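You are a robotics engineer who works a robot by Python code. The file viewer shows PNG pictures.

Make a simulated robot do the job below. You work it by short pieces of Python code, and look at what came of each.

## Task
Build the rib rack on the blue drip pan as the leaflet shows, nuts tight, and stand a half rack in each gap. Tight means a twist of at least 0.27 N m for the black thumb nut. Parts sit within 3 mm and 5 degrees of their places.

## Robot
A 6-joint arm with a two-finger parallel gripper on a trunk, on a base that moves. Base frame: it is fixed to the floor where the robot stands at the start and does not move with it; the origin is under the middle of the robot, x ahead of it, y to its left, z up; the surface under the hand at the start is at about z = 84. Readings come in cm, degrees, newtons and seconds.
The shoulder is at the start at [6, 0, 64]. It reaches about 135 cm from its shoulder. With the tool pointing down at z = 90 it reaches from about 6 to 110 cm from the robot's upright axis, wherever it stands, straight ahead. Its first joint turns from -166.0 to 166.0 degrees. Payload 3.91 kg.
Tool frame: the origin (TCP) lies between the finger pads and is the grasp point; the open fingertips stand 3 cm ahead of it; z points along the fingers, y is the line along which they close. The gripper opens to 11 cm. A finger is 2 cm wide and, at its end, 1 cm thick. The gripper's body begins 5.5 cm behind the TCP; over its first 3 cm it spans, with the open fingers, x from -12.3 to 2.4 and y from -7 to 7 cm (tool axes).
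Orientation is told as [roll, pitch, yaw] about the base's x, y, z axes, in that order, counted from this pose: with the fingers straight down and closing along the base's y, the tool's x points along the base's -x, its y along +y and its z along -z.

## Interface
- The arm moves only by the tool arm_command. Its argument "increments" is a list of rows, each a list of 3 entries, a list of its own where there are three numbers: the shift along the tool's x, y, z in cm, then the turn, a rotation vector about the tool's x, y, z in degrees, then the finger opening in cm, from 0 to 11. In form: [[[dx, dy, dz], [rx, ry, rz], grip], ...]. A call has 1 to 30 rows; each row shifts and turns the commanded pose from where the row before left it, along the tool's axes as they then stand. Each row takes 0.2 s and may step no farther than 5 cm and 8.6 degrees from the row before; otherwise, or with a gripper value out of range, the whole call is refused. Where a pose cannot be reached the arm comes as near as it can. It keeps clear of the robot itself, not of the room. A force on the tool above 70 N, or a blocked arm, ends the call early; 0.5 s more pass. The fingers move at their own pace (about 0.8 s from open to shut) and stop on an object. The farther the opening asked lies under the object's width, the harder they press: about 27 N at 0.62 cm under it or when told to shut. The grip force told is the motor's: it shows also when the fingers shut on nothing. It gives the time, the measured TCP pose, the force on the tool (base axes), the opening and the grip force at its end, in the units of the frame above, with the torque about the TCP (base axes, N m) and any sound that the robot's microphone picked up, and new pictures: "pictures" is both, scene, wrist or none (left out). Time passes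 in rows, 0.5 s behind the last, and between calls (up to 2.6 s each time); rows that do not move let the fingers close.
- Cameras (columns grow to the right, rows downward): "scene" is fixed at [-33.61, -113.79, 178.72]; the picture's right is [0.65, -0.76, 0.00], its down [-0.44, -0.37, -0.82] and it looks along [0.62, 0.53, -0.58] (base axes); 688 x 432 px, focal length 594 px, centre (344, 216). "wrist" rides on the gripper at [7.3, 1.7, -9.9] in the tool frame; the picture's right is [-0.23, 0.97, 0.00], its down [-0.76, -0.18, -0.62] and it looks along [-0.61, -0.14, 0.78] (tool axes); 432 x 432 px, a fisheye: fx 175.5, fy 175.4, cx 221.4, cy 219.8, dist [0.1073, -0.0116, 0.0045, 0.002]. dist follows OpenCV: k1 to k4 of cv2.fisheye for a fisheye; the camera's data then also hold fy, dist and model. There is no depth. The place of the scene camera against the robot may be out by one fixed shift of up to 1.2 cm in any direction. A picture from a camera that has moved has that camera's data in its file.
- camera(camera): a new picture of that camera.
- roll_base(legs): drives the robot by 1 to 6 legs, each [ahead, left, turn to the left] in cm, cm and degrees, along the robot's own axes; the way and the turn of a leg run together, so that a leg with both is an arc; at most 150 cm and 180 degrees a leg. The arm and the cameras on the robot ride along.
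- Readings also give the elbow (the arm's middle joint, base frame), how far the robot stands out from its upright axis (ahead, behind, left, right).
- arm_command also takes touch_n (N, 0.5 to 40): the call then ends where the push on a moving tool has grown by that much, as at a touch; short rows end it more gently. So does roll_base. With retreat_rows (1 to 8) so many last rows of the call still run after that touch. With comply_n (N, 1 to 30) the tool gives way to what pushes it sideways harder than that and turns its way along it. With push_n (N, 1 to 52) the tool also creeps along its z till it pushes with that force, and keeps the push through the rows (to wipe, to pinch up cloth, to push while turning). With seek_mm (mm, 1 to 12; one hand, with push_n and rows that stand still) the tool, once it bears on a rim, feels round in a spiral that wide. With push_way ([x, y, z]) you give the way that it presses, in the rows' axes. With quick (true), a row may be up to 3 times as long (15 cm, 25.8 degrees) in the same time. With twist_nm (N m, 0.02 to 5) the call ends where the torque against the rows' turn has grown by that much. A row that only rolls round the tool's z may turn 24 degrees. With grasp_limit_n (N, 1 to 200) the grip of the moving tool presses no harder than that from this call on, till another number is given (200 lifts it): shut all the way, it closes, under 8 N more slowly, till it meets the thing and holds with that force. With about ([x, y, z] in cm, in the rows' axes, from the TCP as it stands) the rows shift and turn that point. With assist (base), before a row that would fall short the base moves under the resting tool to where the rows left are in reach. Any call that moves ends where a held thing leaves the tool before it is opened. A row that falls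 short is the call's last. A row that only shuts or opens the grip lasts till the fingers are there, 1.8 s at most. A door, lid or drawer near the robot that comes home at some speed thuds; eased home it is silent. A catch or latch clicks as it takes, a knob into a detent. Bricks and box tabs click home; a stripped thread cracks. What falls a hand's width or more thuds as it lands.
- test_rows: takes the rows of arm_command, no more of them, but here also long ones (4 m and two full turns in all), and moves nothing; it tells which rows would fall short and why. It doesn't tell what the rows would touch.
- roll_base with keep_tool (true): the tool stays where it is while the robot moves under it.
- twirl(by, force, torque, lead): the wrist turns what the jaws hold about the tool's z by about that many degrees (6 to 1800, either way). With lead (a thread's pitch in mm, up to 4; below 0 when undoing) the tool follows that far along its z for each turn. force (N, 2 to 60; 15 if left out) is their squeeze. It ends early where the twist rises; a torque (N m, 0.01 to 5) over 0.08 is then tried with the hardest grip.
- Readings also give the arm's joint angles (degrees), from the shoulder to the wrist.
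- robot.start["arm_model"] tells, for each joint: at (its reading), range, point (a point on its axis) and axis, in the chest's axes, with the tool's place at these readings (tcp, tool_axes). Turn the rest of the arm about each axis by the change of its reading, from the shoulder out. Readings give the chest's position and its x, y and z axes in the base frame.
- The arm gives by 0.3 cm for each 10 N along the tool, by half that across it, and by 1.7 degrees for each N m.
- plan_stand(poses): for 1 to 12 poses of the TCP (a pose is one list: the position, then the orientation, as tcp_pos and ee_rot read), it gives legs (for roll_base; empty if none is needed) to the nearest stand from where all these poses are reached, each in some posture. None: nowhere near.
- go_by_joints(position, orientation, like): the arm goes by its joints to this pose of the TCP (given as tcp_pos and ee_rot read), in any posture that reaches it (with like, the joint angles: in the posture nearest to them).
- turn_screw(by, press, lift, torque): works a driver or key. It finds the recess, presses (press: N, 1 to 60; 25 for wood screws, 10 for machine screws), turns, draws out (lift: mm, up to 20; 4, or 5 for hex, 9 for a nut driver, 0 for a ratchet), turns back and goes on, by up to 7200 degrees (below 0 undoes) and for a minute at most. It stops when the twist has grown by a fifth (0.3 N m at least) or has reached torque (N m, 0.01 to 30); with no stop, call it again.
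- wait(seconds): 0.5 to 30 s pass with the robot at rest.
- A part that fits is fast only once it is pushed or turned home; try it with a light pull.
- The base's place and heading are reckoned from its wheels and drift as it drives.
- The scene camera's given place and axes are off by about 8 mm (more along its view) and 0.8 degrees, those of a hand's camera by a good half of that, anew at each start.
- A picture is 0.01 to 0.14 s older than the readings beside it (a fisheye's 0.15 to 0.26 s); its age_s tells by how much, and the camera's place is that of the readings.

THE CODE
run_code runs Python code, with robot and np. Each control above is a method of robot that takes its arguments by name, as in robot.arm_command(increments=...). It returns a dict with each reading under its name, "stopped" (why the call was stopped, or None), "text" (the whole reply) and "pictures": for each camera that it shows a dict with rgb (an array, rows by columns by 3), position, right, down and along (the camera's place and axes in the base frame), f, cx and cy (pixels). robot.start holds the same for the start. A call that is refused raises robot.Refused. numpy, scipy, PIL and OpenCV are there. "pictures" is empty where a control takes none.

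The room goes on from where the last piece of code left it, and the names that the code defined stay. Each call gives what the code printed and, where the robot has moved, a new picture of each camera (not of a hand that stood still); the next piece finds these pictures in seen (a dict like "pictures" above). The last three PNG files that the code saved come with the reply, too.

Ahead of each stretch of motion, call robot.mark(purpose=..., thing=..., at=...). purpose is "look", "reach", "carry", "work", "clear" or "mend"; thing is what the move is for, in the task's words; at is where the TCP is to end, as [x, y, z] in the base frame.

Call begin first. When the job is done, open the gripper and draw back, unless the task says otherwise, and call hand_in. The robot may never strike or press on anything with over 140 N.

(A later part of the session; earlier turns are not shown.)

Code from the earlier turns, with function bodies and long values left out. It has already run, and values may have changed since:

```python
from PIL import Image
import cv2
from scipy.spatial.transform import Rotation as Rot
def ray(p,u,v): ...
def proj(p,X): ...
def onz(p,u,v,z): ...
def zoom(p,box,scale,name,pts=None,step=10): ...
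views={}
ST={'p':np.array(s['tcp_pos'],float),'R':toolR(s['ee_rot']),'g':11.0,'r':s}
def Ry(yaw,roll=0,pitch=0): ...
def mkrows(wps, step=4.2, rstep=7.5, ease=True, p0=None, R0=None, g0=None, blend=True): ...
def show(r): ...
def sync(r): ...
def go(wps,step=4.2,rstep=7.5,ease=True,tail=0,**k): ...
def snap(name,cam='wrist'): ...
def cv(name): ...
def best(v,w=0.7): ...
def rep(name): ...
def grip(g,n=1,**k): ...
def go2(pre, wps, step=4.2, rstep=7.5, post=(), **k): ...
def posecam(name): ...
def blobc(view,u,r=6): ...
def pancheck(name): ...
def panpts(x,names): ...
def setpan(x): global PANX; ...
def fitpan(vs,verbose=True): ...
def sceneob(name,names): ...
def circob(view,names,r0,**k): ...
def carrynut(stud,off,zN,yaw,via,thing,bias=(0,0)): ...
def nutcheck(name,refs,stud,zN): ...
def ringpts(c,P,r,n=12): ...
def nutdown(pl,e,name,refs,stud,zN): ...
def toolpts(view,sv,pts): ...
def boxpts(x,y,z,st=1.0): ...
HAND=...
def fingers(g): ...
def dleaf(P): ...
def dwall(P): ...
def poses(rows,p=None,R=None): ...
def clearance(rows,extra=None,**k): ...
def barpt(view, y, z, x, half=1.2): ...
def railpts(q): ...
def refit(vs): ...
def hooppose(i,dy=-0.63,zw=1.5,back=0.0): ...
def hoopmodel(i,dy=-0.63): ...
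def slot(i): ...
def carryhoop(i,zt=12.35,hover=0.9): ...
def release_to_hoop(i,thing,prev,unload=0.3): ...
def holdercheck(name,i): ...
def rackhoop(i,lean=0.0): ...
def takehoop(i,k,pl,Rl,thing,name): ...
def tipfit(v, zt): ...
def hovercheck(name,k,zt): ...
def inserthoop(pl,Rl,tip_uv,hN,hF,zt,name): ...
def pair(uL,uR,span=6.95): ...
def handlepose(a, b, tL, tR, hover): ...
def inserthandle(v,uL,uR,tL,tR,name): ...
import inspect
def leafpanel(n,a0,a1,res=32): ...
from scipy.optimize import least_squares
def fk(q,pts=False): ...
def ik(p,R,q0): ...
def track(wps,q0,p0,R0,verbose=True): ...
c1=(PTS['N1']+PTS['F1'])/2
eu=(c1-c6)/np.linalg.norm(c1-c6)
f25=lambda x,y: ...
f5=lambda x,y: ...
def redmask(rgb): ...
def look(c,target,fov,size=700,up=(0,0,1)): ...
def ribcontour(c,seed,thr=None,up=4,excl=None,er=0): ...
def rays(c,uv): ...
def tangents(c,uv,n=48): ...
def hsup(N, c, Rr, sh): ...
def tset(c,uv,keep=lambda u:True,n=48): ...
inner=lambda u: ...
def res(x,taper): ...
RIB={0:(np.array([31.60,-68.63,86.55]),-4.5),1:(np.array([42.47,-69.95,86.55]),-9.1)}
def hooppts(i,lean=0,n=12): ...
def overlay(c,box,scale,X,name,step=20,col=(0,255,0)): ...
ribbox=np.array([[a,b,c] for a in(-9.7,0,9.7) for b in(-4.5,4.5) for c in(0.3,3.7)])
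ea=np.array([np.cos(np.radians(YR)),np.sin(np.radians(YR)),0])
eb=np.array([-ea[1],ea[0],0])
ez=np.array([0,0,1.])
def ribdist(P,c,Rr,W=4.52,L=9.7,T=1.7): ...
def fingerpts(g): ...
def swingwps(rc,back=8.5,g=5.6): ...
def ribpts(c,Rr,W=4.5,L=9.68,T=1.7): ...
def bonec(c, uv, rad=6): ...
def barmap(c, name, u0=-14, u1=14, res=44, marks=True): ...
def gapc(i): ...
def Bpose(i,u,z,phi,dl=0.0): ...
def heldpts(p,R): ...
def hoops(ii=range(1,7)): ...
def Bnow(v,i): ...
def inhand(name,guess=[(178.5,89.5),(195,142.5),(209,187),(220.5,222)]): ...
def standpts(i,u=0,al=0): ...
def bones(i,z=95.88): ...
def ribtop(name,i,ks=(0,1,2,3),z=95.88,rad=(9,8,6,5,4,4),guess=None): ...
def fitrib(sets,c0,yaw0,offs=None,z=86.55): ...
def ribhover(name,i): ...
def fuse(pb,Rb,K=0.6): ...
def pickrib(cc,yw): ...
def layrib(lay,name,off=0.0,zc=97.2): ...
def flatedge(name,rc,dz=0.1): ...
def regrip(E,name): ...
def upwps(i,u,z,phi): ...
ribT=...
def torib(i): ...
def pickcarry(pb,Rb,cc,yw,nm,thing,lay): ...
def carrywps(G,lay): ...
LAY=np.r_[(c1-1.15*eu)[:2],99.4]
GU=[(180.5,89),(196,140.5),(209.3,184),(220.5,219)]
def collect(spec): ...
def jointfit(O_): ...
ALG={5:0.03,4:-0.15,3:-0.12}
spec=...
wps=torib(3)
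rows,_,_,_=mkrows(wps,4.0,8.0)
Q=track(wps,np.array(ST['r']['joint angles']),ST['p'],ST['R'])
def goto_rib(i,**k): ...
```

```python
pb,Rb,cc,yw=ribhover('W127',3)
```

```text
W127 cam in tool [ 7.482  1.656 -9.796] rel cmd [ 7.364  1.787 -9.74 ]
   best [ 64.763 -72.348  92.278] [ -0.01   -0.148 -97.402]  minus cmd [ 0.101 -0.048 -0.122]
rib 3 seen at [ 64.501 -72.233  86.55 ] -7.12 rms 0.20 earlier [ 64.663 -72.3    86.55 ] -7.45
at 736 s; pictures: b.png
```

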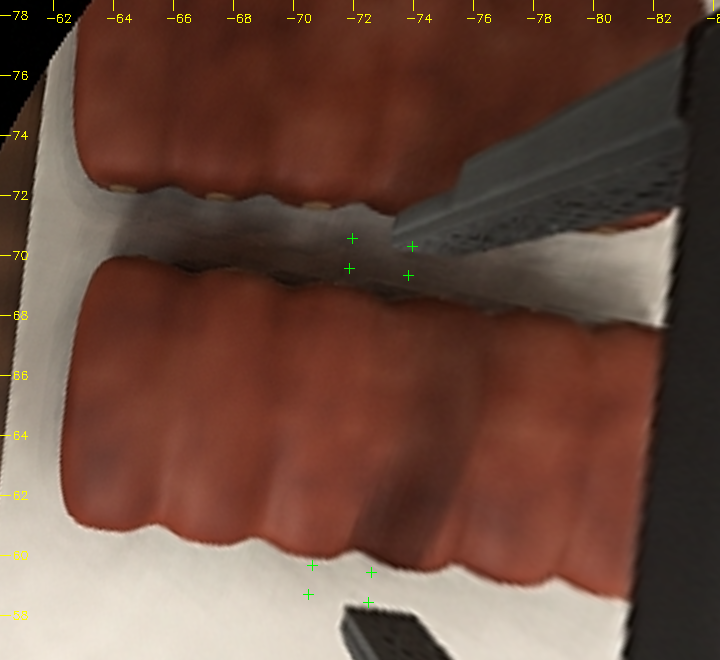

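```python
r=pickcarry(pb,Rb,cc+[0.0,-0.02,0],-7.6,'W128','fourth half rack',LAY)
```

```text
t 738.4 tcp [64.44, -72.32, 88.74] rot [0.1, 0.0, -97.8] F [-0.8, -0.5, 0.9] T [-0.01, -0.01, 0.01] gap 9.9 gf 0.0 stop None
   > joints allow a turn about the tool's z of: [120.0, -210.0]
   err [-0.061 -0.067 -0.11 ] [-0.013 -0.099 -0.2  ] joints [51.1, 34.7, 0.0, 60.4, 0.0, 84.7, 46.7]
t 739.1 tcp [64.49, -72.33, 88.74] rot [0.1, 0.0, -97.7] F [-0.5, 0.7, 0.3] T [0.03, 0.12, 0.04] gap 8.99 gf 26.9 stop None
   > mean force: [-0.36, 0.41, 0.2]
   > joints allow a turn about the tool's z of: [120.0, -210.0]
W128 cam in tool [  7.39    1.682 -10.007] rel cmd [ 7.309  1.677 -9.9  ]
   best [ 64.473 -72.272  88.798] [  0.056   0.038 -97.779]  minus cmd [-0.028 -0.019 -0.052]
rows 21 min leaflet 16.7 (row 4) wall 15.3 lowest 87.0
t 744.4 tcp [43.66, -12.78, 100.93] rot [0.0, -0.1, -7.2] F [-0.2, 0.0, -4.7] T [-0.03, 0.01, -0.03] gap 8.99 gf 27.1 stop None
   > mean force: [0.41, 0.51, -5.47]
   > joints allow a turn about the tool's z of: [180.0, -160.0]
   err [0.136 0.135 0.53 ] [-0.012 -0.099 -0.1  ] joints [18.9, -19.5, 0.0, 114.1, 0.1, 85.2, -11.8]
at 744 s; pictures: scene, wrist
```

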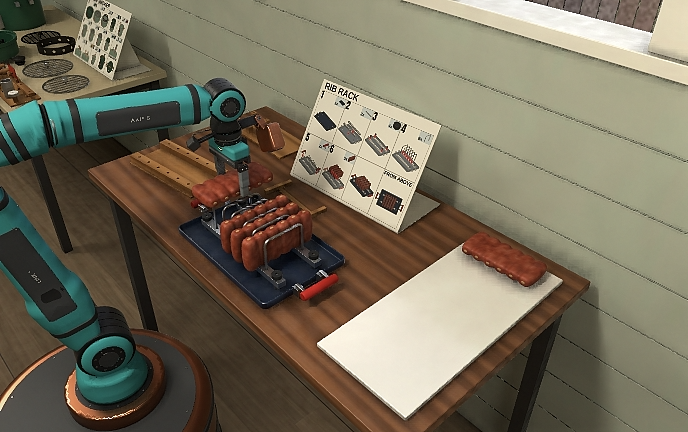

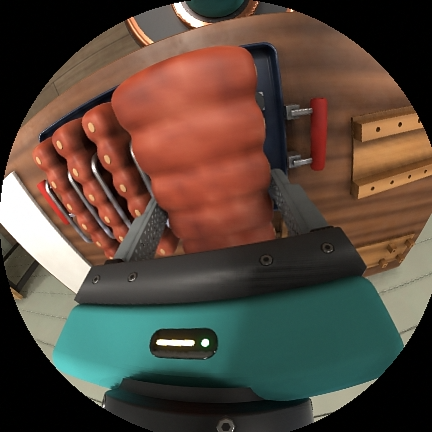

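```python
v=rep('W129'); s=snap('S129','scene'); pb,Rb=best(v); print('from hoop 1',(pb-c1)@eu,(pb-c1)@ea)
Image.fromarray(np.hstack([cv2.resize(views[n]['rgb'][:300,60:360],(700,700),interpolation=cv2.INTER_CUBIC) for n in ['W100','W129']])).save('/tmp/a.png')
Image.fromarray(np.vstack([barmap(cv('W126'),None,-13,13,44),barmap(cv('S129'),None,-13,13,44)])).save('/tmp/b.png')
overlay(cv('S129'),(175,150,320,280),8,np.vstack([hooppts(i,0,6) for i in range(1,7)]),'/tmp/c.png')
```

```text
W129 cam in tool [ 7.353  1.609 -9.853] rel cmd [  7.249   1.773 -10.37 ]
   best [ 43.623 -12.833 100.877] [ 0.041 -0.041 -7.186]  minus cmd [0.099 0.082 0.477]
from hoop 1 -1.1538507854155284 0.0825950043859639
at 744 s; pictures: a.png, b.png, c.png
```

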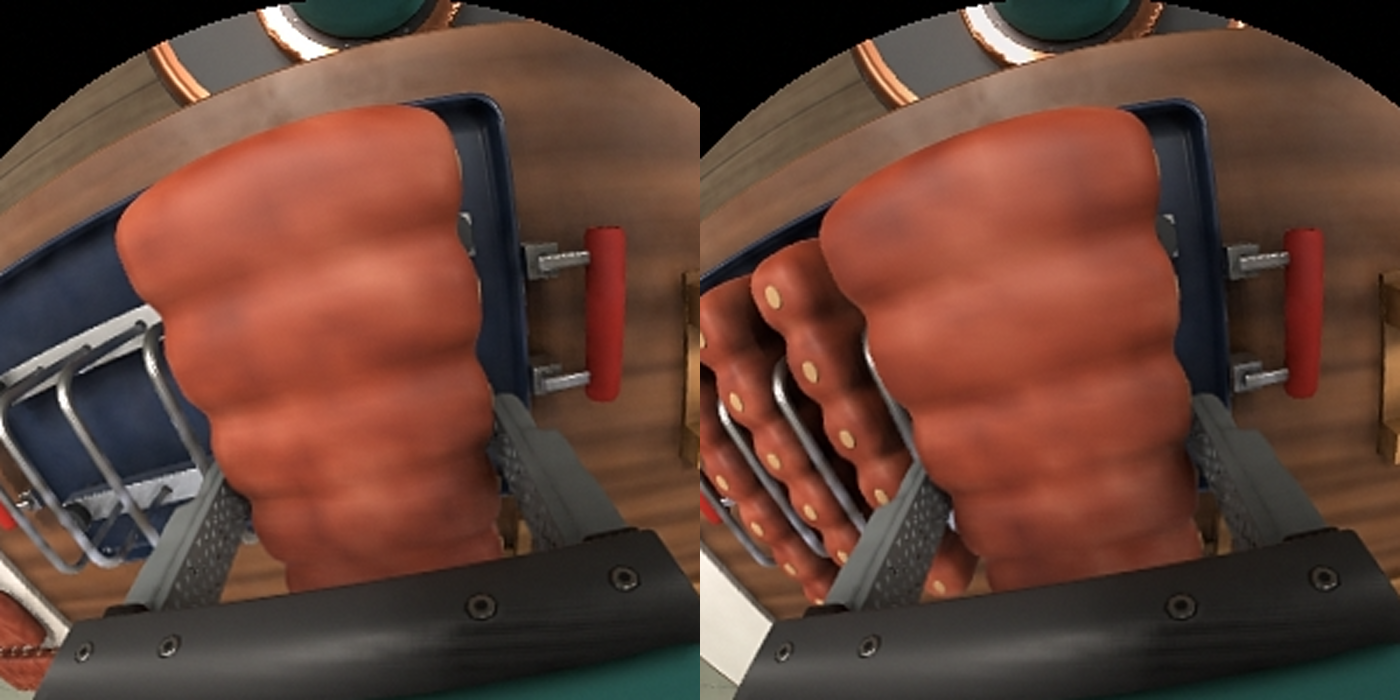

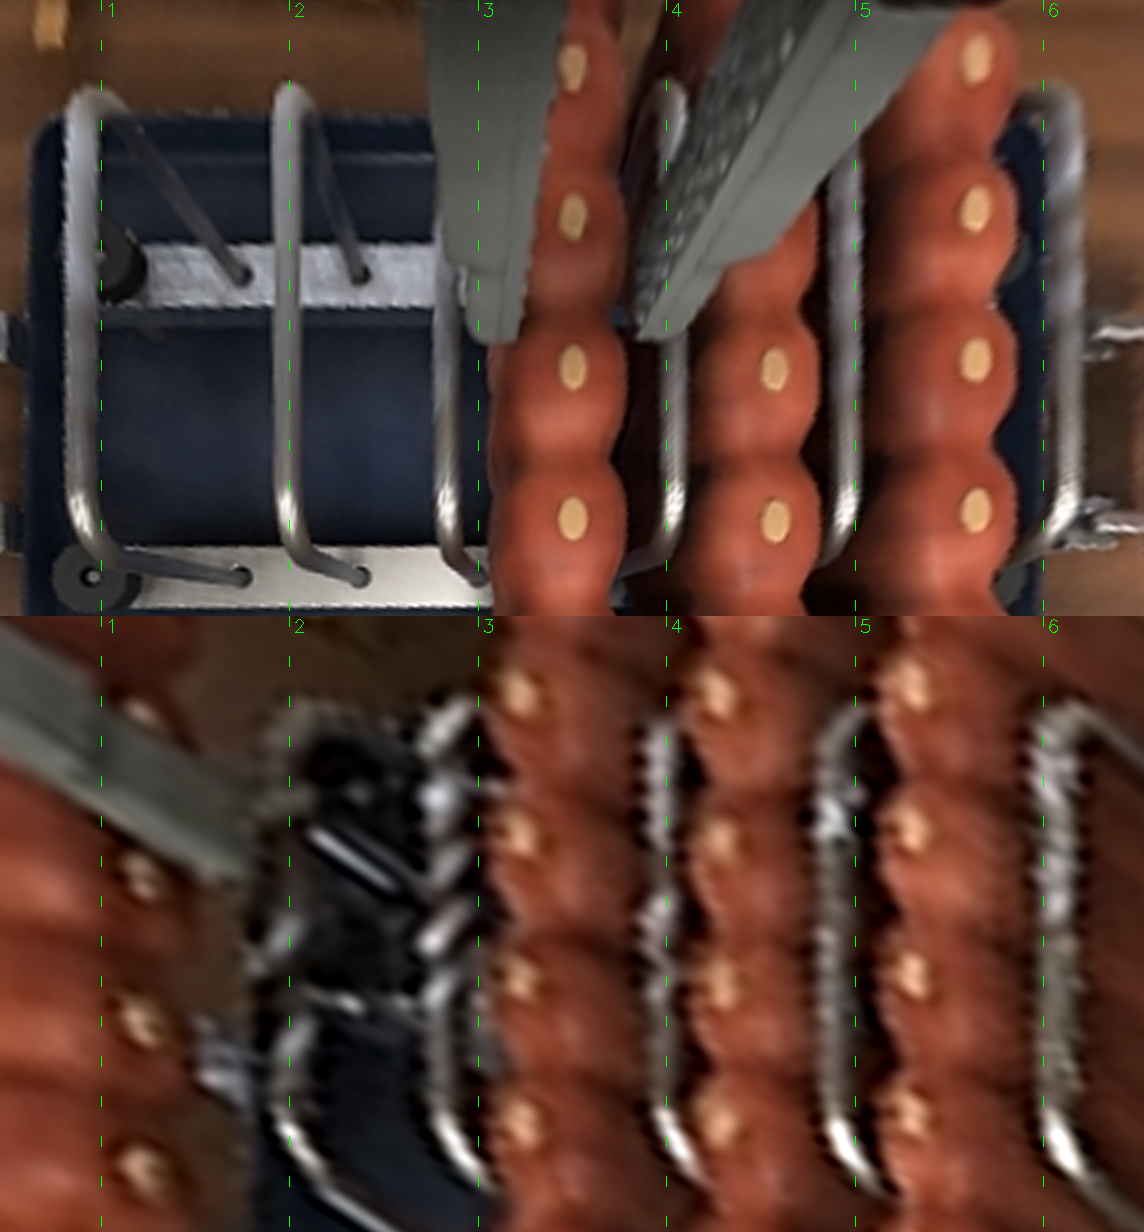

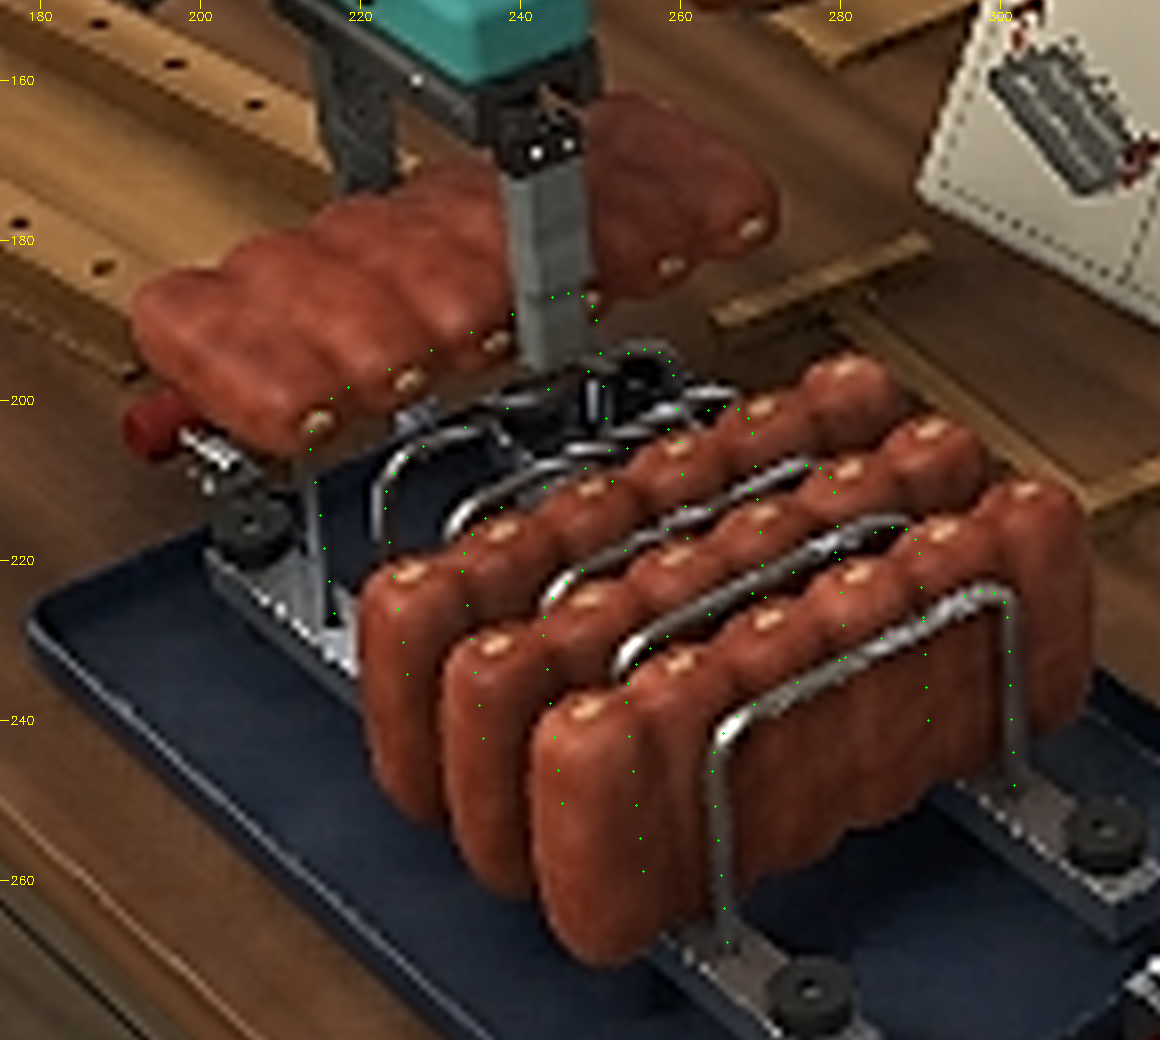

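```python
fuse(pb,Rb,0.5); rc,ok=layrib(LAY,'W130',-0.08)
if ok:
    robot.mark(purpose='reach',thing='fourth half rack',at=(rc+eb*5.9).tolist())
    r=go2([10.4,10.4],swingwps(rc),2.2,7.0,post=[5.6,5.6])
```

```text
t 746.5 tcp [43.44, -12.94, 99.53] rot [0.0, -0.1, -7.2] F [1.1, 0.6, -5.9] T [0.01, 0.02, -0.01] gap 8.99 gf 27.1 stop stopped in row 8: the force on the tool changed by as much as was asked; the commanded pose now lies on the row's line, as far along as the tool got
   > joints allow a turn about the tool's z of: [180.0, -160.0]
   > stopped in row 8: the force on the tool changed by as much as was asked; the commanded pose now lies on the row's line, as far along as the tool got
W130 cam in tool [ 7.405  1.703 -9.753] rel cmd [ 7.405  1.703 -9.753]
   best [ 43.374 -12.93   99.407] [ 0.008 -0.04  -7.212]  minus cmd [-0.066  0.01  -0.123]
laid: from hoop 1 -1.28 along -0.04 tcp z 99.47
t 750.8 tcp [44.49, -4.36, 97.29] rot [-89.5, 0.0, -6.8] F [0.1, -0.1, 0.4] T [0.04, -0.05, 0.02] gap 5.56 gf 0.1 stop None
   > mean force: [-0.08, -0.09, 0.21]
   > joints allow a turn about the tool's z of: [100.0, -170.0]
at 751 s; pictures: scene, wrist
```

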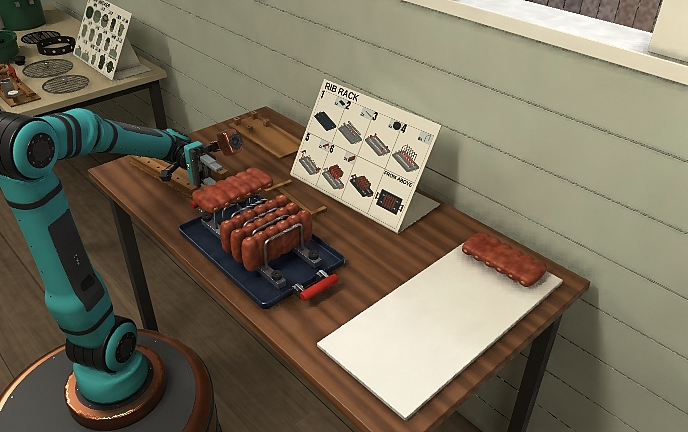

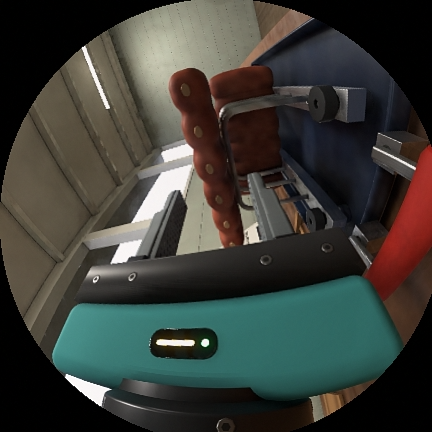

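```python
pb,Rb,E=flatedge('W131',rc); s=snap('S131','scene'); barmap(cv('S131'),'/tmp/b.png',-13,13,44);
```

```text
W131 cam in tool [ 7.431  1.815 -9.773] rel cmd [ 7.548  1.64  -9.893]
   best [44.393 -4.456 97.214] [-89.514  -0.043  -6.855]  minus cmd [-0.144  0.054  0.014]
edge centre in tool [ 0.09 -0.12  4.21] slopes [-0.45 -0.8 ] rms 0.06
edge from expected: along -0.22 out 4.33 z 97.30
at 751 s; pictures: a.png, b.png
```

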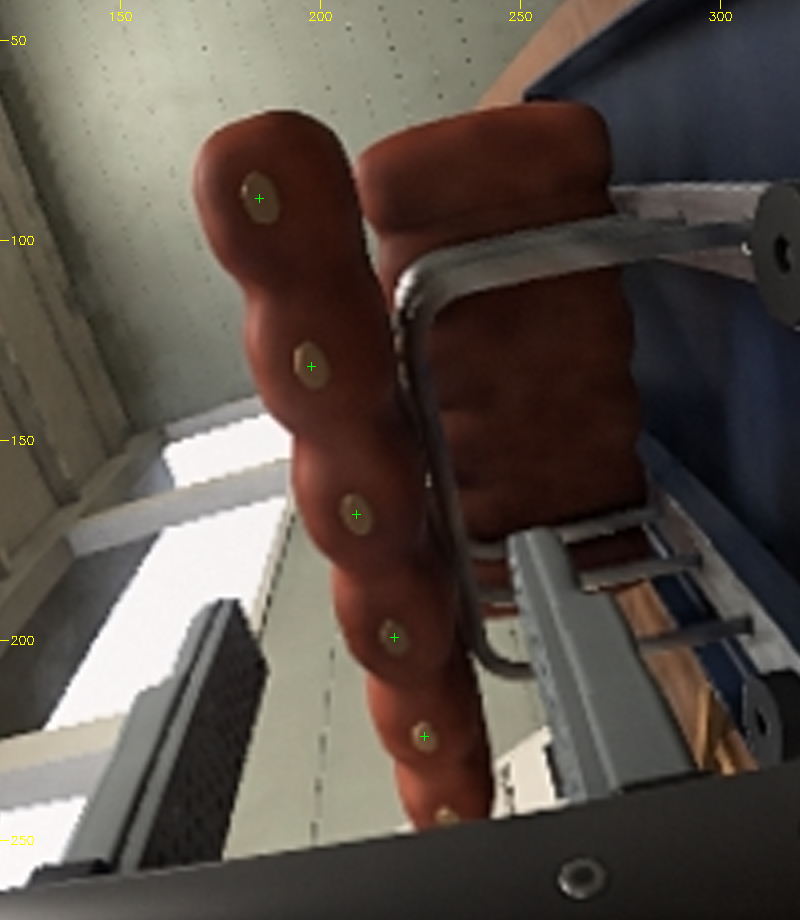

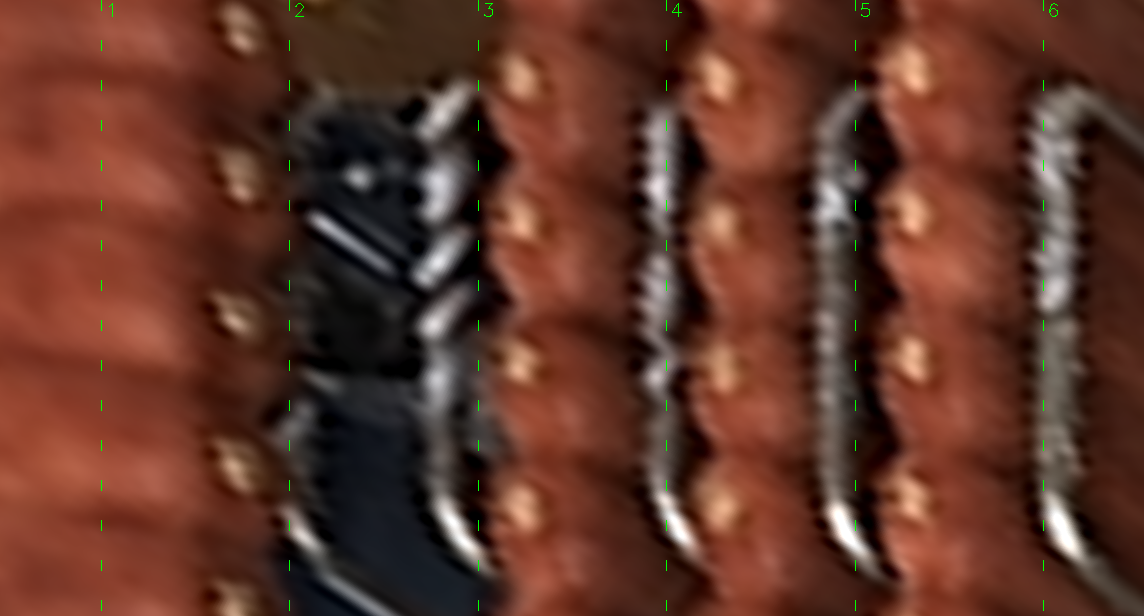

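```python
fuse(pb,Rb,0.5)
if regrip(E+[0,0,0.05],'W132'):
    wps=upwps(2,0.9,97.2,18); rows,_,_,_=mkrows(wps,2.0,6.0)
    print([float(round((p_+ribT@R_.T)[:,2].min(),1)) for p_,R_,g_ in poses(rows)])
    robot.mark(purpose='carry',thing='fourth half rack',at=Bpose(2,0,88.45,0)[0].tolist())
    r=go(wps,2.0,6.0,tail=2)
```

```text
t 752.5 tcp [44.12, -7.09, 97.46] rot [-90.0, 0.3, -7.3] F [-0.7, -0.4, -1.2] T [-0.01, -0.02, -0.03] gap 5.04 gf 0.1 stop None
   > joints allow a turn about the tool's z of: [110.0, -180.0]
   err [0.137 0.097 0.164] [ 0.038  0.298 -0.2  ] joints [-17.9, -10.2, 0.0, 132.9, -75.7, 111.1, 35.1]
t 753.3 tcp [44.12, -7.08, 97.46] rot [-89.9, 0.4, -7.5] F [-1.2, -0.6, -0.6] T [0.05, 0.0, -0.02] gap 3.2 gf 27.4 stop None
   > mean force: [-0.45, 0.3, 0.56]
   > joints allow a turn about the tool's z of: [110.0, -180.0]
W132 cam in tool [ 7.342  1.888 -9.74 ] rel cmd [ 7.164  1.656 -9.917]
   best [44.098 -7.194 97.342] [-89.948   0.308  -7.405]  minus cmd [ 0.116 -0.008  0.047]
[96.7, 97.6, 97.5, 97.6, 97.6, 97.5, 97.4, 97.5, 97.6, 97.4, 97.4, 97.4, 97.6, 97.5, 97.5, 97.7, 97.7, 97.2, 96.8, 96.7]
t 758.3 tcp [42.53, -20.31, 106.96] rot [17.7, 0.0, -7.1] F [-0.6, 0.3, -5.9] T [-0.06, 0.01, -0.02] gap 3.2 gf 27.1 stop None
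   > mean force: [-0.04, 0.43, -5.09]
   > joints allow a turn about the tool's z of: [200.0, -140.0]
   err [ 0.027  0.031 -0.15 ] [-0.298  0.037 -0.   ] joints [36.6, -14.6, 0.0, 105.1, 15.5, 98.0, -28.6]
at 758 s; pictures: scene, wrist
```

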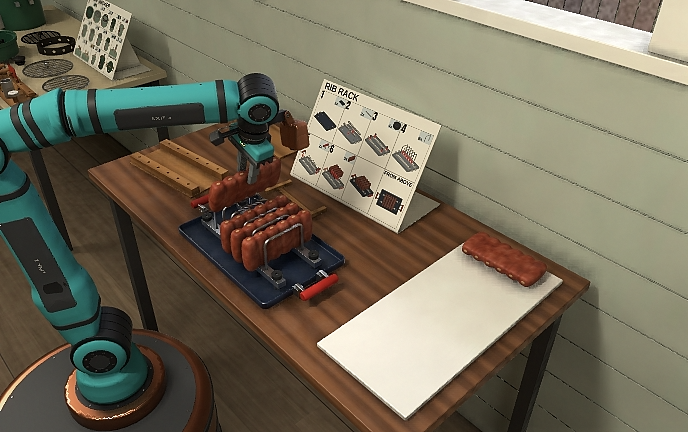

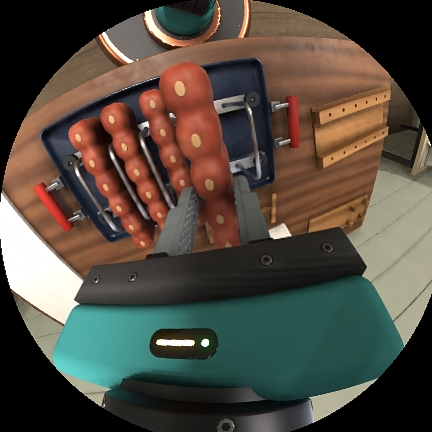

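```python
v=rep('W133'); s=snap('S133','scene'); pb,Rb=best(v); Bnow(v,2); x=inhand('W133',GU)
ribtop('W133',4,(0,1,2,3),rad=(5,5,4,4)); ribtop('W133',5,(0,1,2,3),rad=(5,4,4,4))
Image.fromarray(np.vstack([barmap(cv('W133'),None,-13,13,44),barmap(cv('S133'),None,-13,13,44)])).save('/tmp/a.png')
```

```text
W133 cam in tool [ 7.258  1.717 -9.844] rel cmd [ 7.234  1.754 -9.682]
   best [ 42.577 -20.286 106.914] [17.723 -0.004 -7.103]  minus cmd [ 0.075  0.055 -0.196]
B u 0.92 along 0.07 z 96.99 [17.723 -0.004 -7.103]
top edge centre in tool [0.02 0.03 1.3 ] pitch 0.22 yaw -0.06 rms 0.03
   with no pitch [0.02 0.03 1.3 ] rms 0.05
gap 4 top edge: along -0.16 u 0.25 z 96.15 yaw 0.44 rms 0.06
gap 5 top edge: along 0.05 u 0.30 z 96.19 yaw -0.12 rms 0.04
at 758 s; pictures: a.png
```

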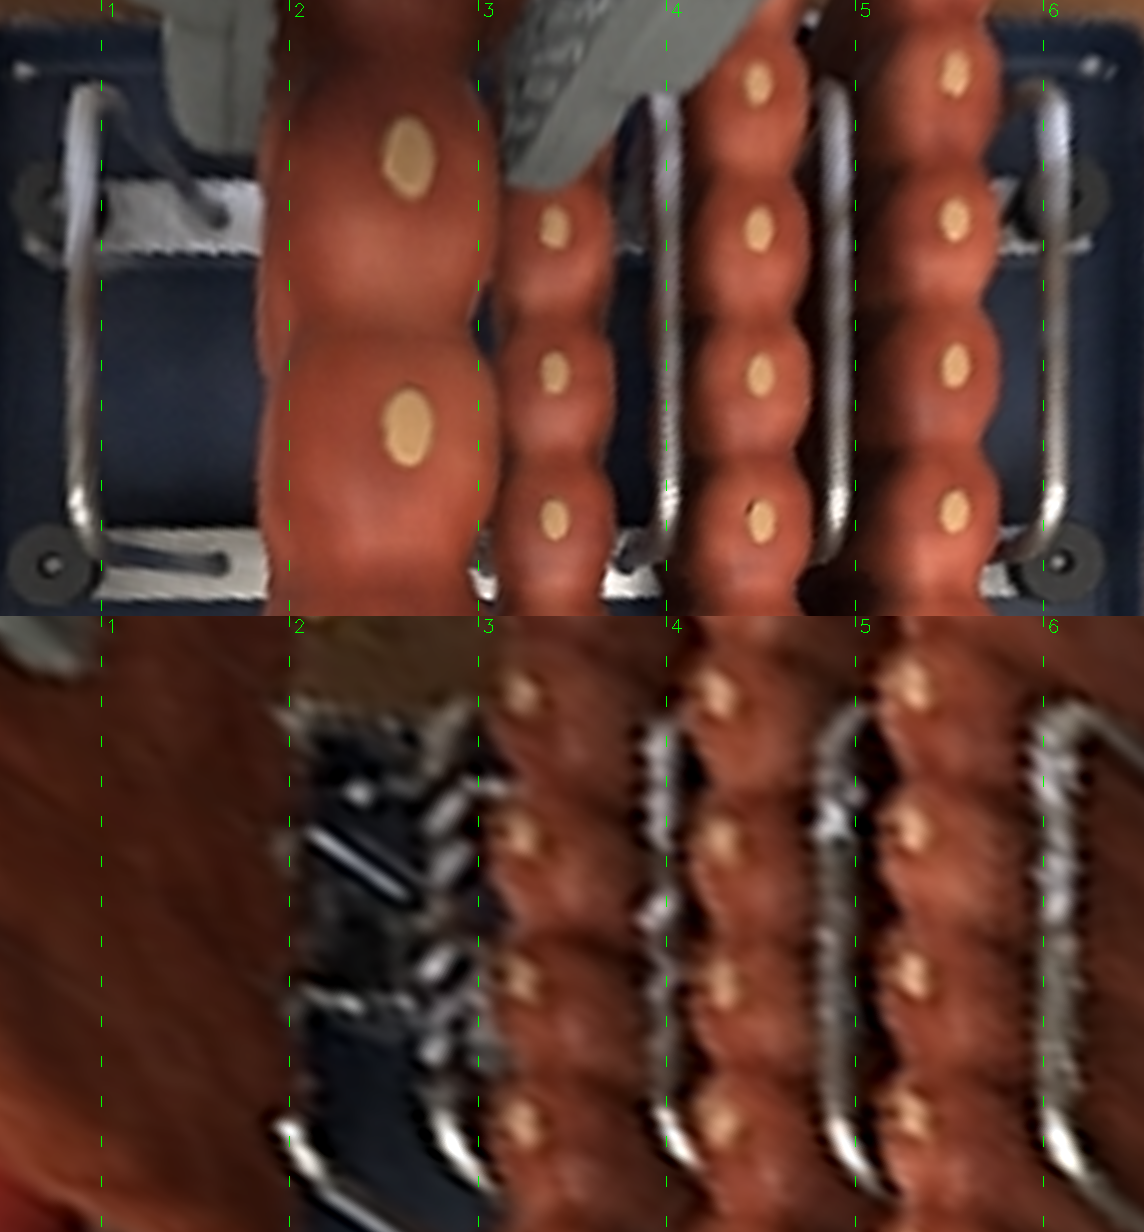

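```python
DB=10.37; fuse(pb,Rb,0.6); dl=-0.1
wps=[(*Bpose(2,0.88,95.45,18,dl),0.0),(*Bpose(2,0.12,95.35,18,dl),0.0),(*Bpose(2,0.04,94.4,9,dl),0.0),(*Bpose(2,-0.04,93.0,0,dl),0.0),(*Bpose(2,-0.04,88.75,0,dl),0.0)]
r=go(wps,0.47,2.7,ease=False,touch_n=5,tail=2)
```

```text
t 763.2 tcp [42.74, -18.18, 99.36] rot [0.0, -0.1, -7.0] F [0.0, 0.3, -5.8] T [-0.01, 0.0, 0.04] gap 3.2 gf 26.9 stop None
   > mean force: [-0.12, -0.02, -5.49]
   > joints allow a turn about the tool's z of: [190.0, -150.0]
   err [ 0.055 -0.114  0.24 ] [-0.012 -0.099  0.1  ] joints [26.4, -18.2, 0.0, 114.9, 0.2, 83.1, -19.2]
at 763 s; pictures: scene, wrist
```

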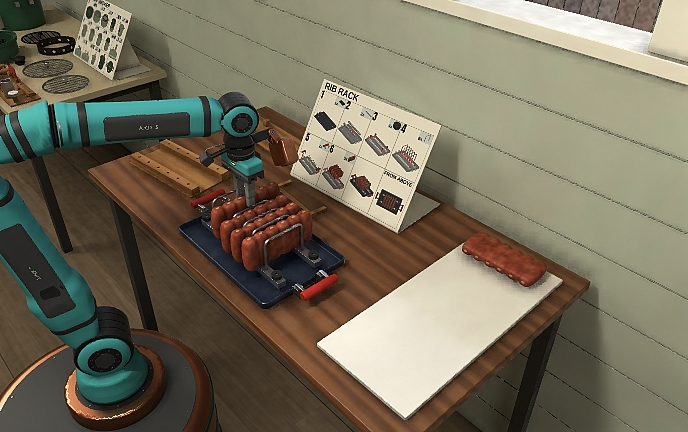

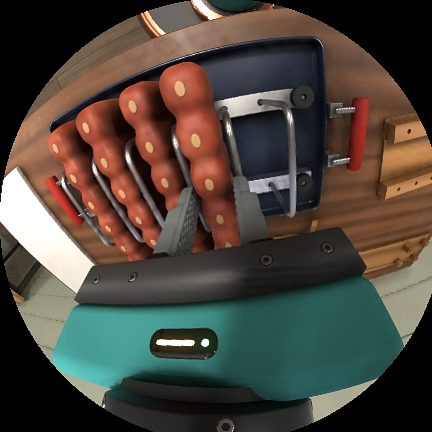

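```python
v=rep('W134'); pb,Rb=best(v); Bnow(v,2); x=inhand('W134',GU)
ribtop('W134',3,(0,1,2),rad=(7,6,5,4)); ribtop('W134',4,(0,1,2,3),rad=(6,5,4,4))
c=cv('W134'); print('camera used vs best',(c['position']-posecam('W134')['position']) if 'pose' in views['W134'] else '')
overlay(c,(30,20,400,290),3.4,np.vstack([bones(5),bones(4),bones(3),hooppts(1),hooppts(2),hooppts(3)]),'/tmp/a.png',step=50)
```

```text
W134 cam in tool [ 7.288  1.894 -9.863] rel cmd [  7.24    1.775 -10.09 ]
   best [ 42.777 -18.048  99.319] [ 0.077 -0.103 -7.108]  minus cmd [0.092 0.018 0.199]
B u 0.00 along 0.01 z 88.95 [ 0.077 -0.103 -7.108]
top edge centre in tool [0.02 0.02 1.31] pitch 0.18 yaw -0.06 rms 0.02
   with no pitch [0.02 0.02 1.31] rms 0.03
gap 3 top edge: along -0.11 u 0.02 z 96.27 yaw -3.34 rms 0.74
gap 4 top edge: along -0.20 u 0.37 z 96.14 yaw 0.42 rms 0.12
camera used vs best
at 763 s; pictures: a.png
```

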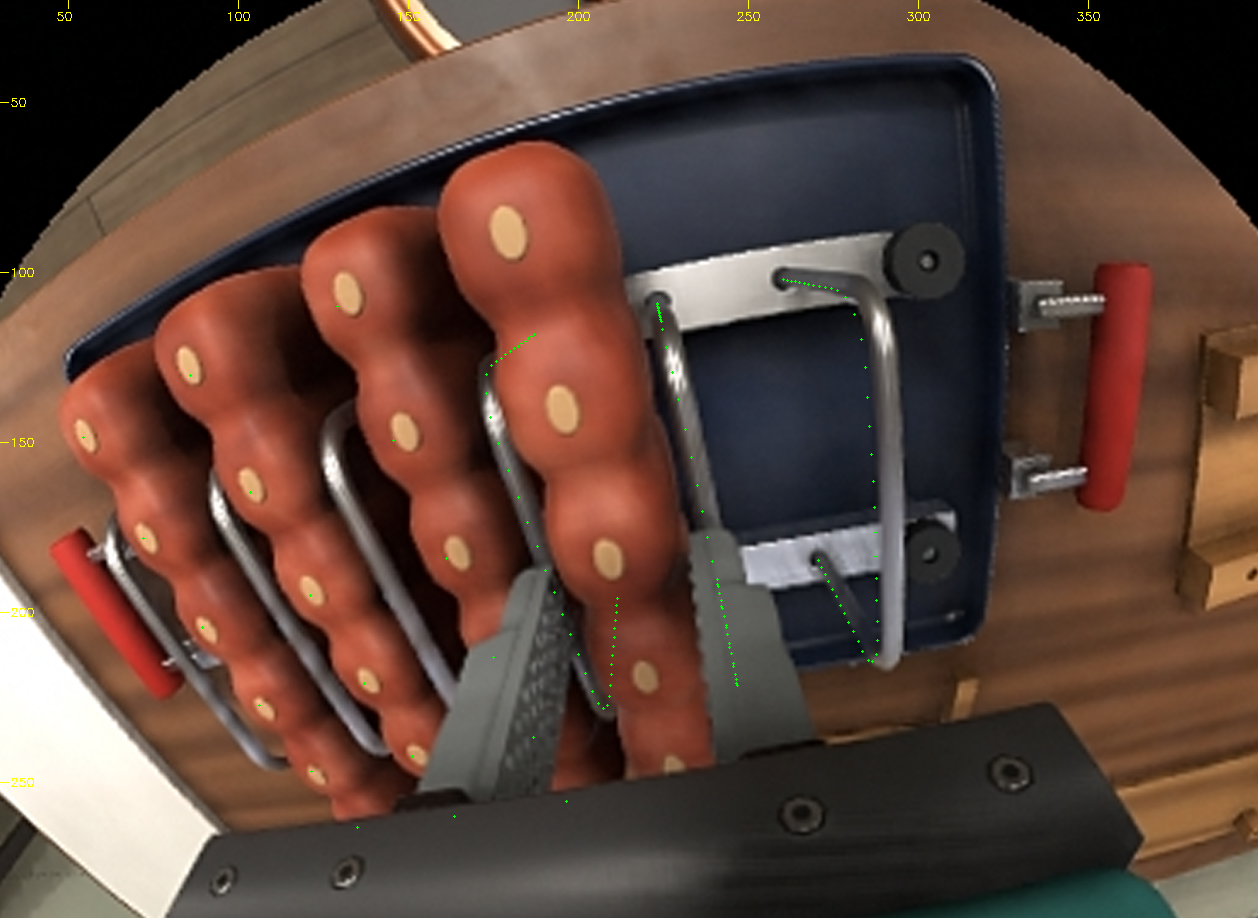

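```python
fuse(pb-0.06*eb,Rb,0.8)
r=go([(*Bpose(2,0,98.87-DB,0,-0.08),0.0)],0.25,2.5,ease=False,touch_n=3,tail=1)
robot.mark(purpose='clear',thing='fourth half rack',at=(ST['p']+[0,0,2.2]).tolist())
r=grip(3.6,2)
```

```text
t 764.2 tcp [42.76, -18.04, 98.76] rot [0.0, -0.1, -7.0] F [0.0, -0.6, -5.3] T [0.02, 0.01, 0.0] gap 3.2 gf 27.0 stop None
   > joints allow a turn about the tool's z of: [190.0, -150.0]
   err [ 0.05  -0.011 -0.11 ] [-0.012 -0.099  0.1  ] joints [26.3, -18.3, 0.0, 115.5, 0.2, 82.6, -19.2]
t 764.9 tcp [42.72, -18.03, 98.79] rot [0.0, -0.1, -7.0] F [-0.7, 0.2, 1.0] T [-0.03, -0.01, -0.02] gap 3.59 gf 0.1 stop None
   > mean force: [0.11, 0.15, -0.59]
   > joints allow a turn about the tool's z of: [190.0, -150.0]
at 765 s; pictures: scene, wrist
```

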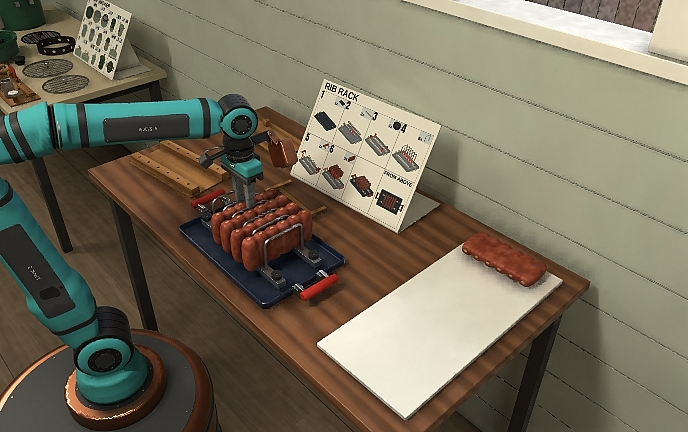

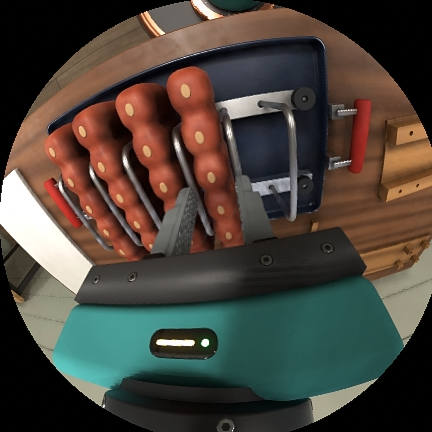

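```python
v=rep('W135'); s=snap('S135','scene'); pb,Rb=best(v)
ribtop('W135',2); ribtop('W135',4,(0,1,2,3),rad=(6,5,4,4))
Image.fromarray(np.vstack([barmap(cv('W135'),None,-13,13,44),barmap(cv('S135'),None,-13,13,44)])).save('/tmp/a.png')
```

```text
W135 cam in tool [ 7.431  1.745 -9.953] rel cmd [ 7.441  1.732 -9.86 ]
   best [ 42.642 -17.987  98.809] [ 0.087 -0.075 -7.099]  minus cmd [-0.068  0.042 -0.061]
gap 2 top edge: along -0.10 u 0.11 z 96.08 yaw -0.07 rms 0.04
gap 4 top edge: along -0.23 u 0.26 z 96.10 yaw 0.47 rms 0.12
at 765 s; pictures: a.png
```

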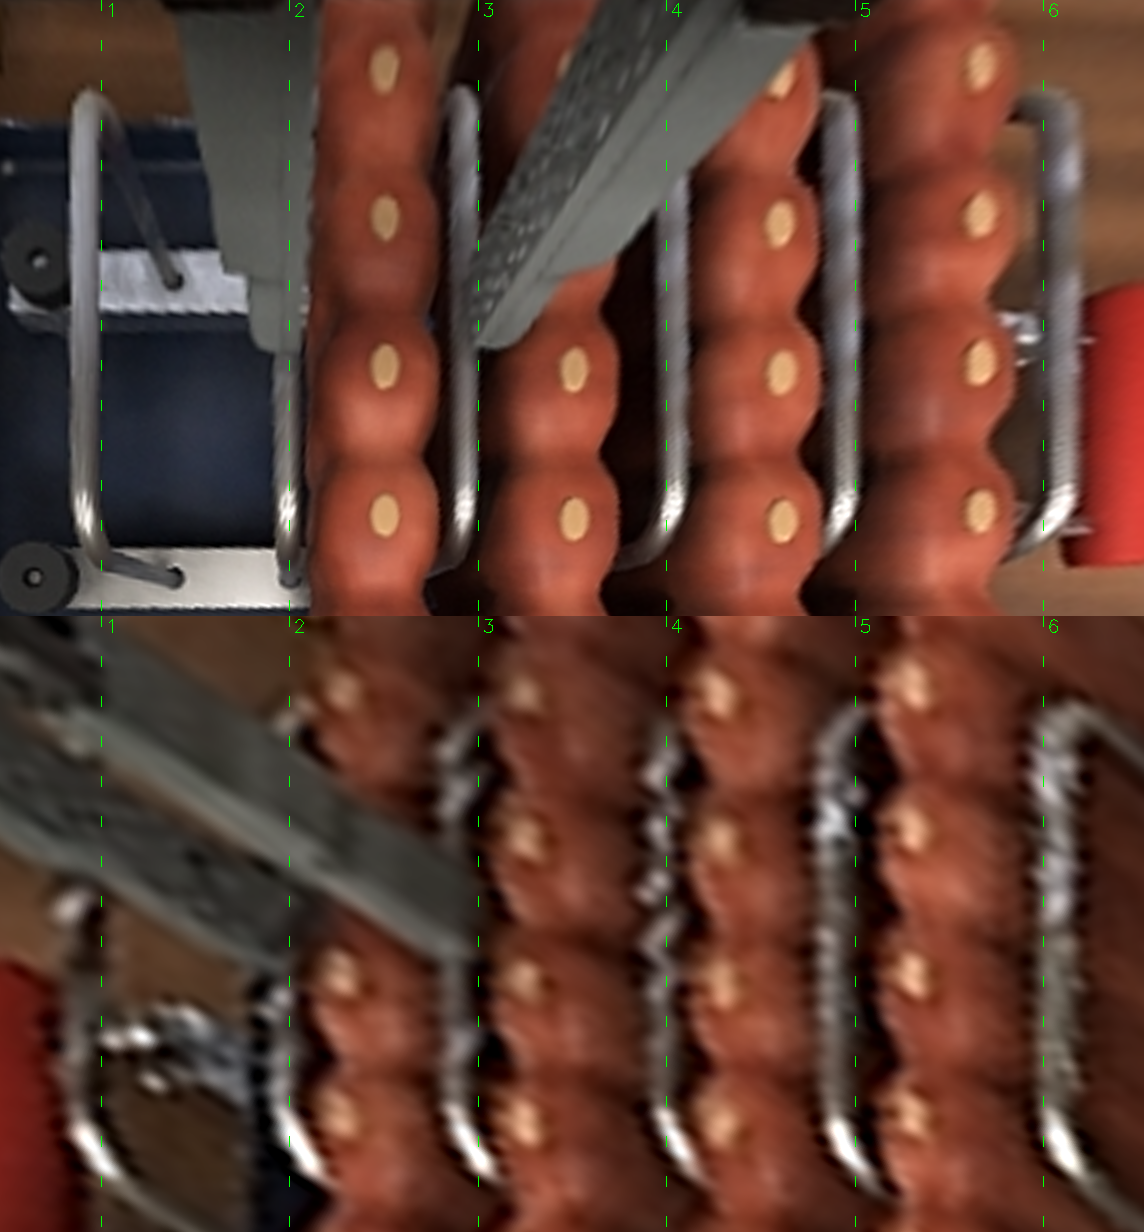

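```python
fuse(pb,Rb,0.6); RIB[4]=(RIB[4][0]+[-0.1,0.05,0],-4.0); print(RIB[4])
wps=torib(4); rows,_,_,_=mkrows(wps,4.0,8.0); print(robot.test_rows(increments=rows)['text'][:200])
G=np.r_[RIB[4][0][:2],88.85]; rows,_,_,_=mkrows(carrywps(G,LAY),3.8,7.0,p0=G,R0=Ry(-94),g0=0.0); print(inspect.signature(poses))
o=[];p_,R_=G.copy(),Ry(-94)
for d,w,g in rows:
    p_=p_+R_@np.array(d); R_=R_@Rot.from_rotvec(w,degrees=True).as_matrix(); P=p_+np.vstack([HAND,fingers(9),ribbox])@R_.T; o.append((dleaf(P),dwall(P)))
print(np.min(o,0),len(rows))
```

```text
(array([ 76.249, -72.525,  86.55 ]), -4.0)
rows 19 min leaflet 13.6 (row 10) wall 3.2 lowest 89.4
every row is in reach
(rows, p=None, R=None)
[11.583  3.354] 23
at 765 s; pictures: scene, wrist
```

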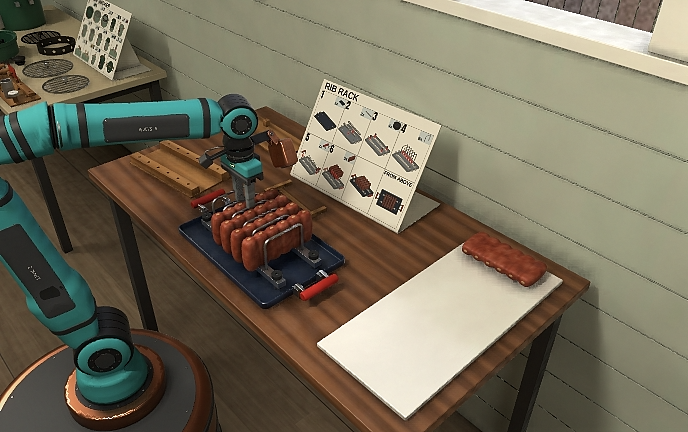

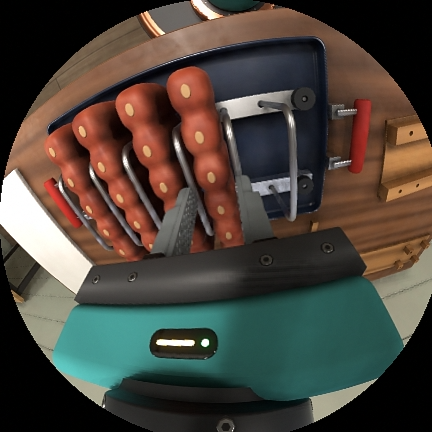

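```python
cS=cv('S135'); zoom(cS,(380,0,688,330),3.5,'/tmp/a.png',step=20)
def onwall(c,u,v,off=0):
    n=np.array([1,-0.13,0]); d=ray(c,u,v); t=(97.4-1.3-off-n@c['position'])/(n@d); return c['position']+t*d
for off in (0,3,6,10):
    print(off,[np.round(onwall(cS,u,v,off),0).tolist() for u,v in [(402,3),(550,45),(687,84)]])
print('table far edge',[np.round(onz(cS,u,v,84.0),1).tolist() for u,v in [(589,282),(450,205),(266,107)]])
Image.fromarray(views['W127']['rgb']).resize((864,864),Image.BICUBIC).save('/tmp/b.png')
```

```text
0 [[93.0, -27.0, 135.0], [87.0, -69.0, 136.0], [84.0, -97.0, 136.0]]
3 [[89.0, -29.0, 136.0], [84.0, -70.0, 137.0], [80.0, -97.0, 137.0]]
6 [[86.0, -31.0, 137.0], [81.0, -71.0, 138.0], [77.0, -97.0, 138.0]]
10 [[82.0, -34.0, 139.0], [77.0, -73.0, 139.0], [73.0, -98.0, 140.0]]
table far edge [[84.3, -91.5, 84.0], [90.2, -49.1, 84.0], [100.1, 35.3, 84.0]]
at 765 s; pictures: a.png, b.png
```

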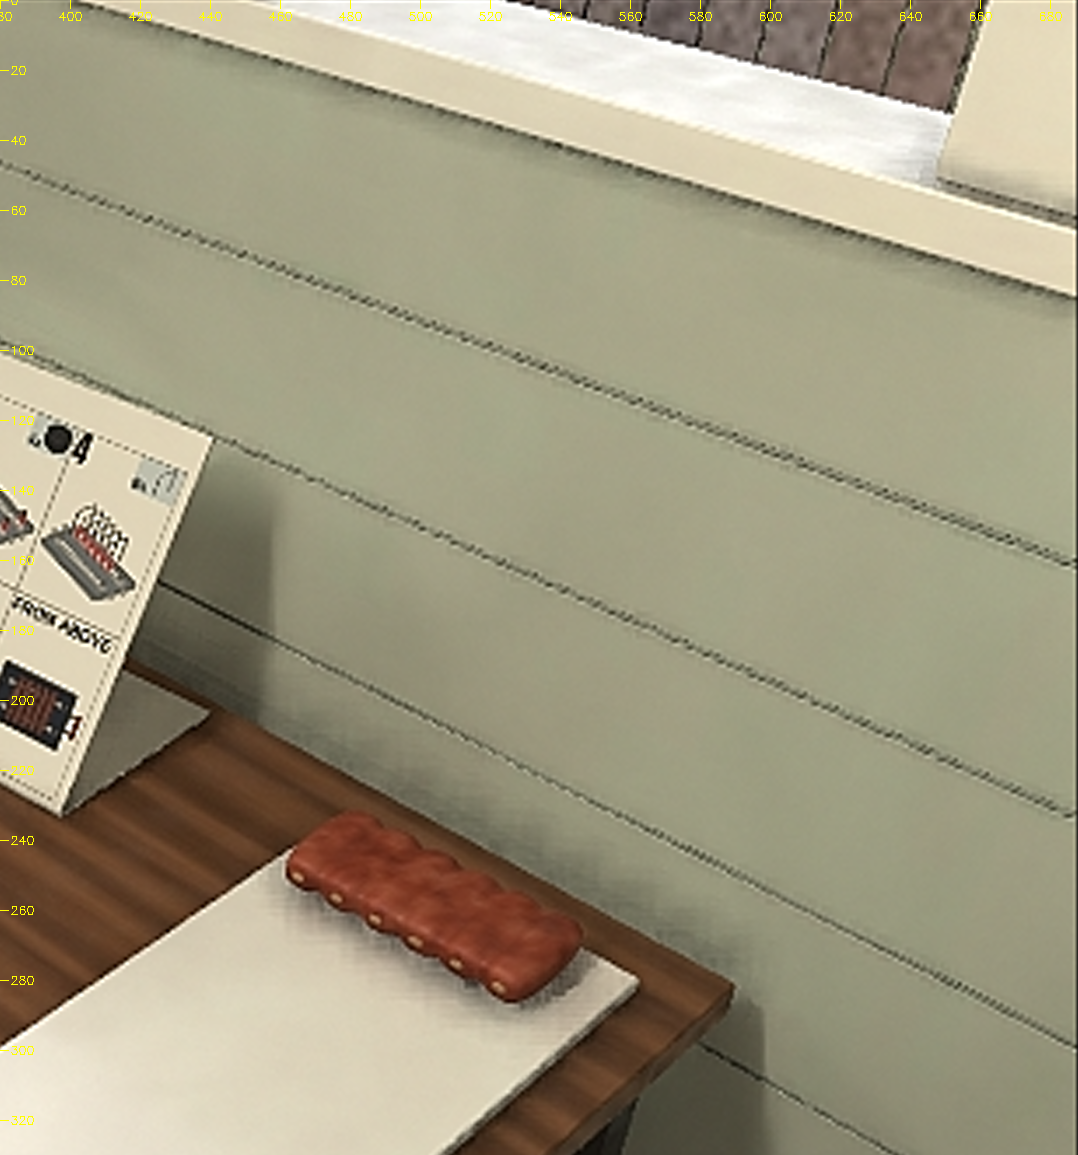

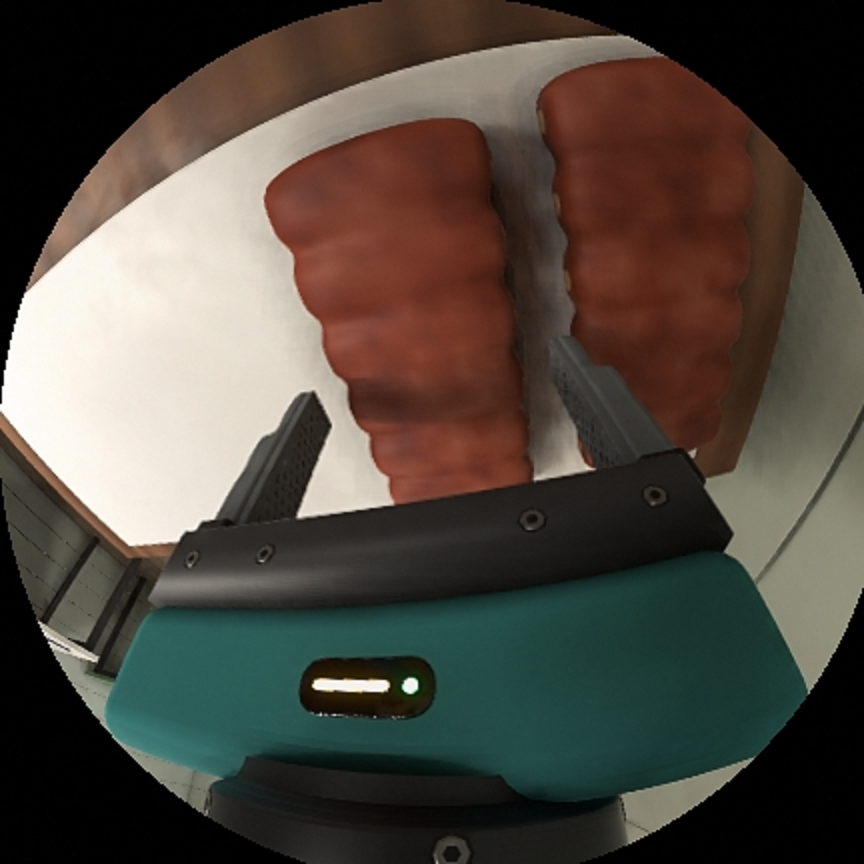

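```python
robot.mark(purpose='reach',thing='fifth half rack',at=np.r_[RIB[4][0][:2],88.85].tolist())
r=goto_rib(4)
```

```text
rows 19 min leaflet 13.6 (row 10) wall 3.2 lowest 89.4
t 769.0 tcp [71.3, -68.37, 96.83] rot [-0.1, -0.1, -90.1] F [-0.2, 0.2, -0.5] T [0.02, 0.0, -0.01] gap 9.92 gf 0.1 stop stopped in row 19: the arm was blocked (upper arm on something outside); the commanded pose is now the measured one
   > joints allow a turn about the tool's z of: [120.0, -210.0]
   > the upper arm leant on something, up to 96 N
   > stops so far: 1
   > stopped in row 19: the arm was blocked (upper arm on something outside); the commanded pose is now the measured one
at 769 s; pictures: scene, wrist
```

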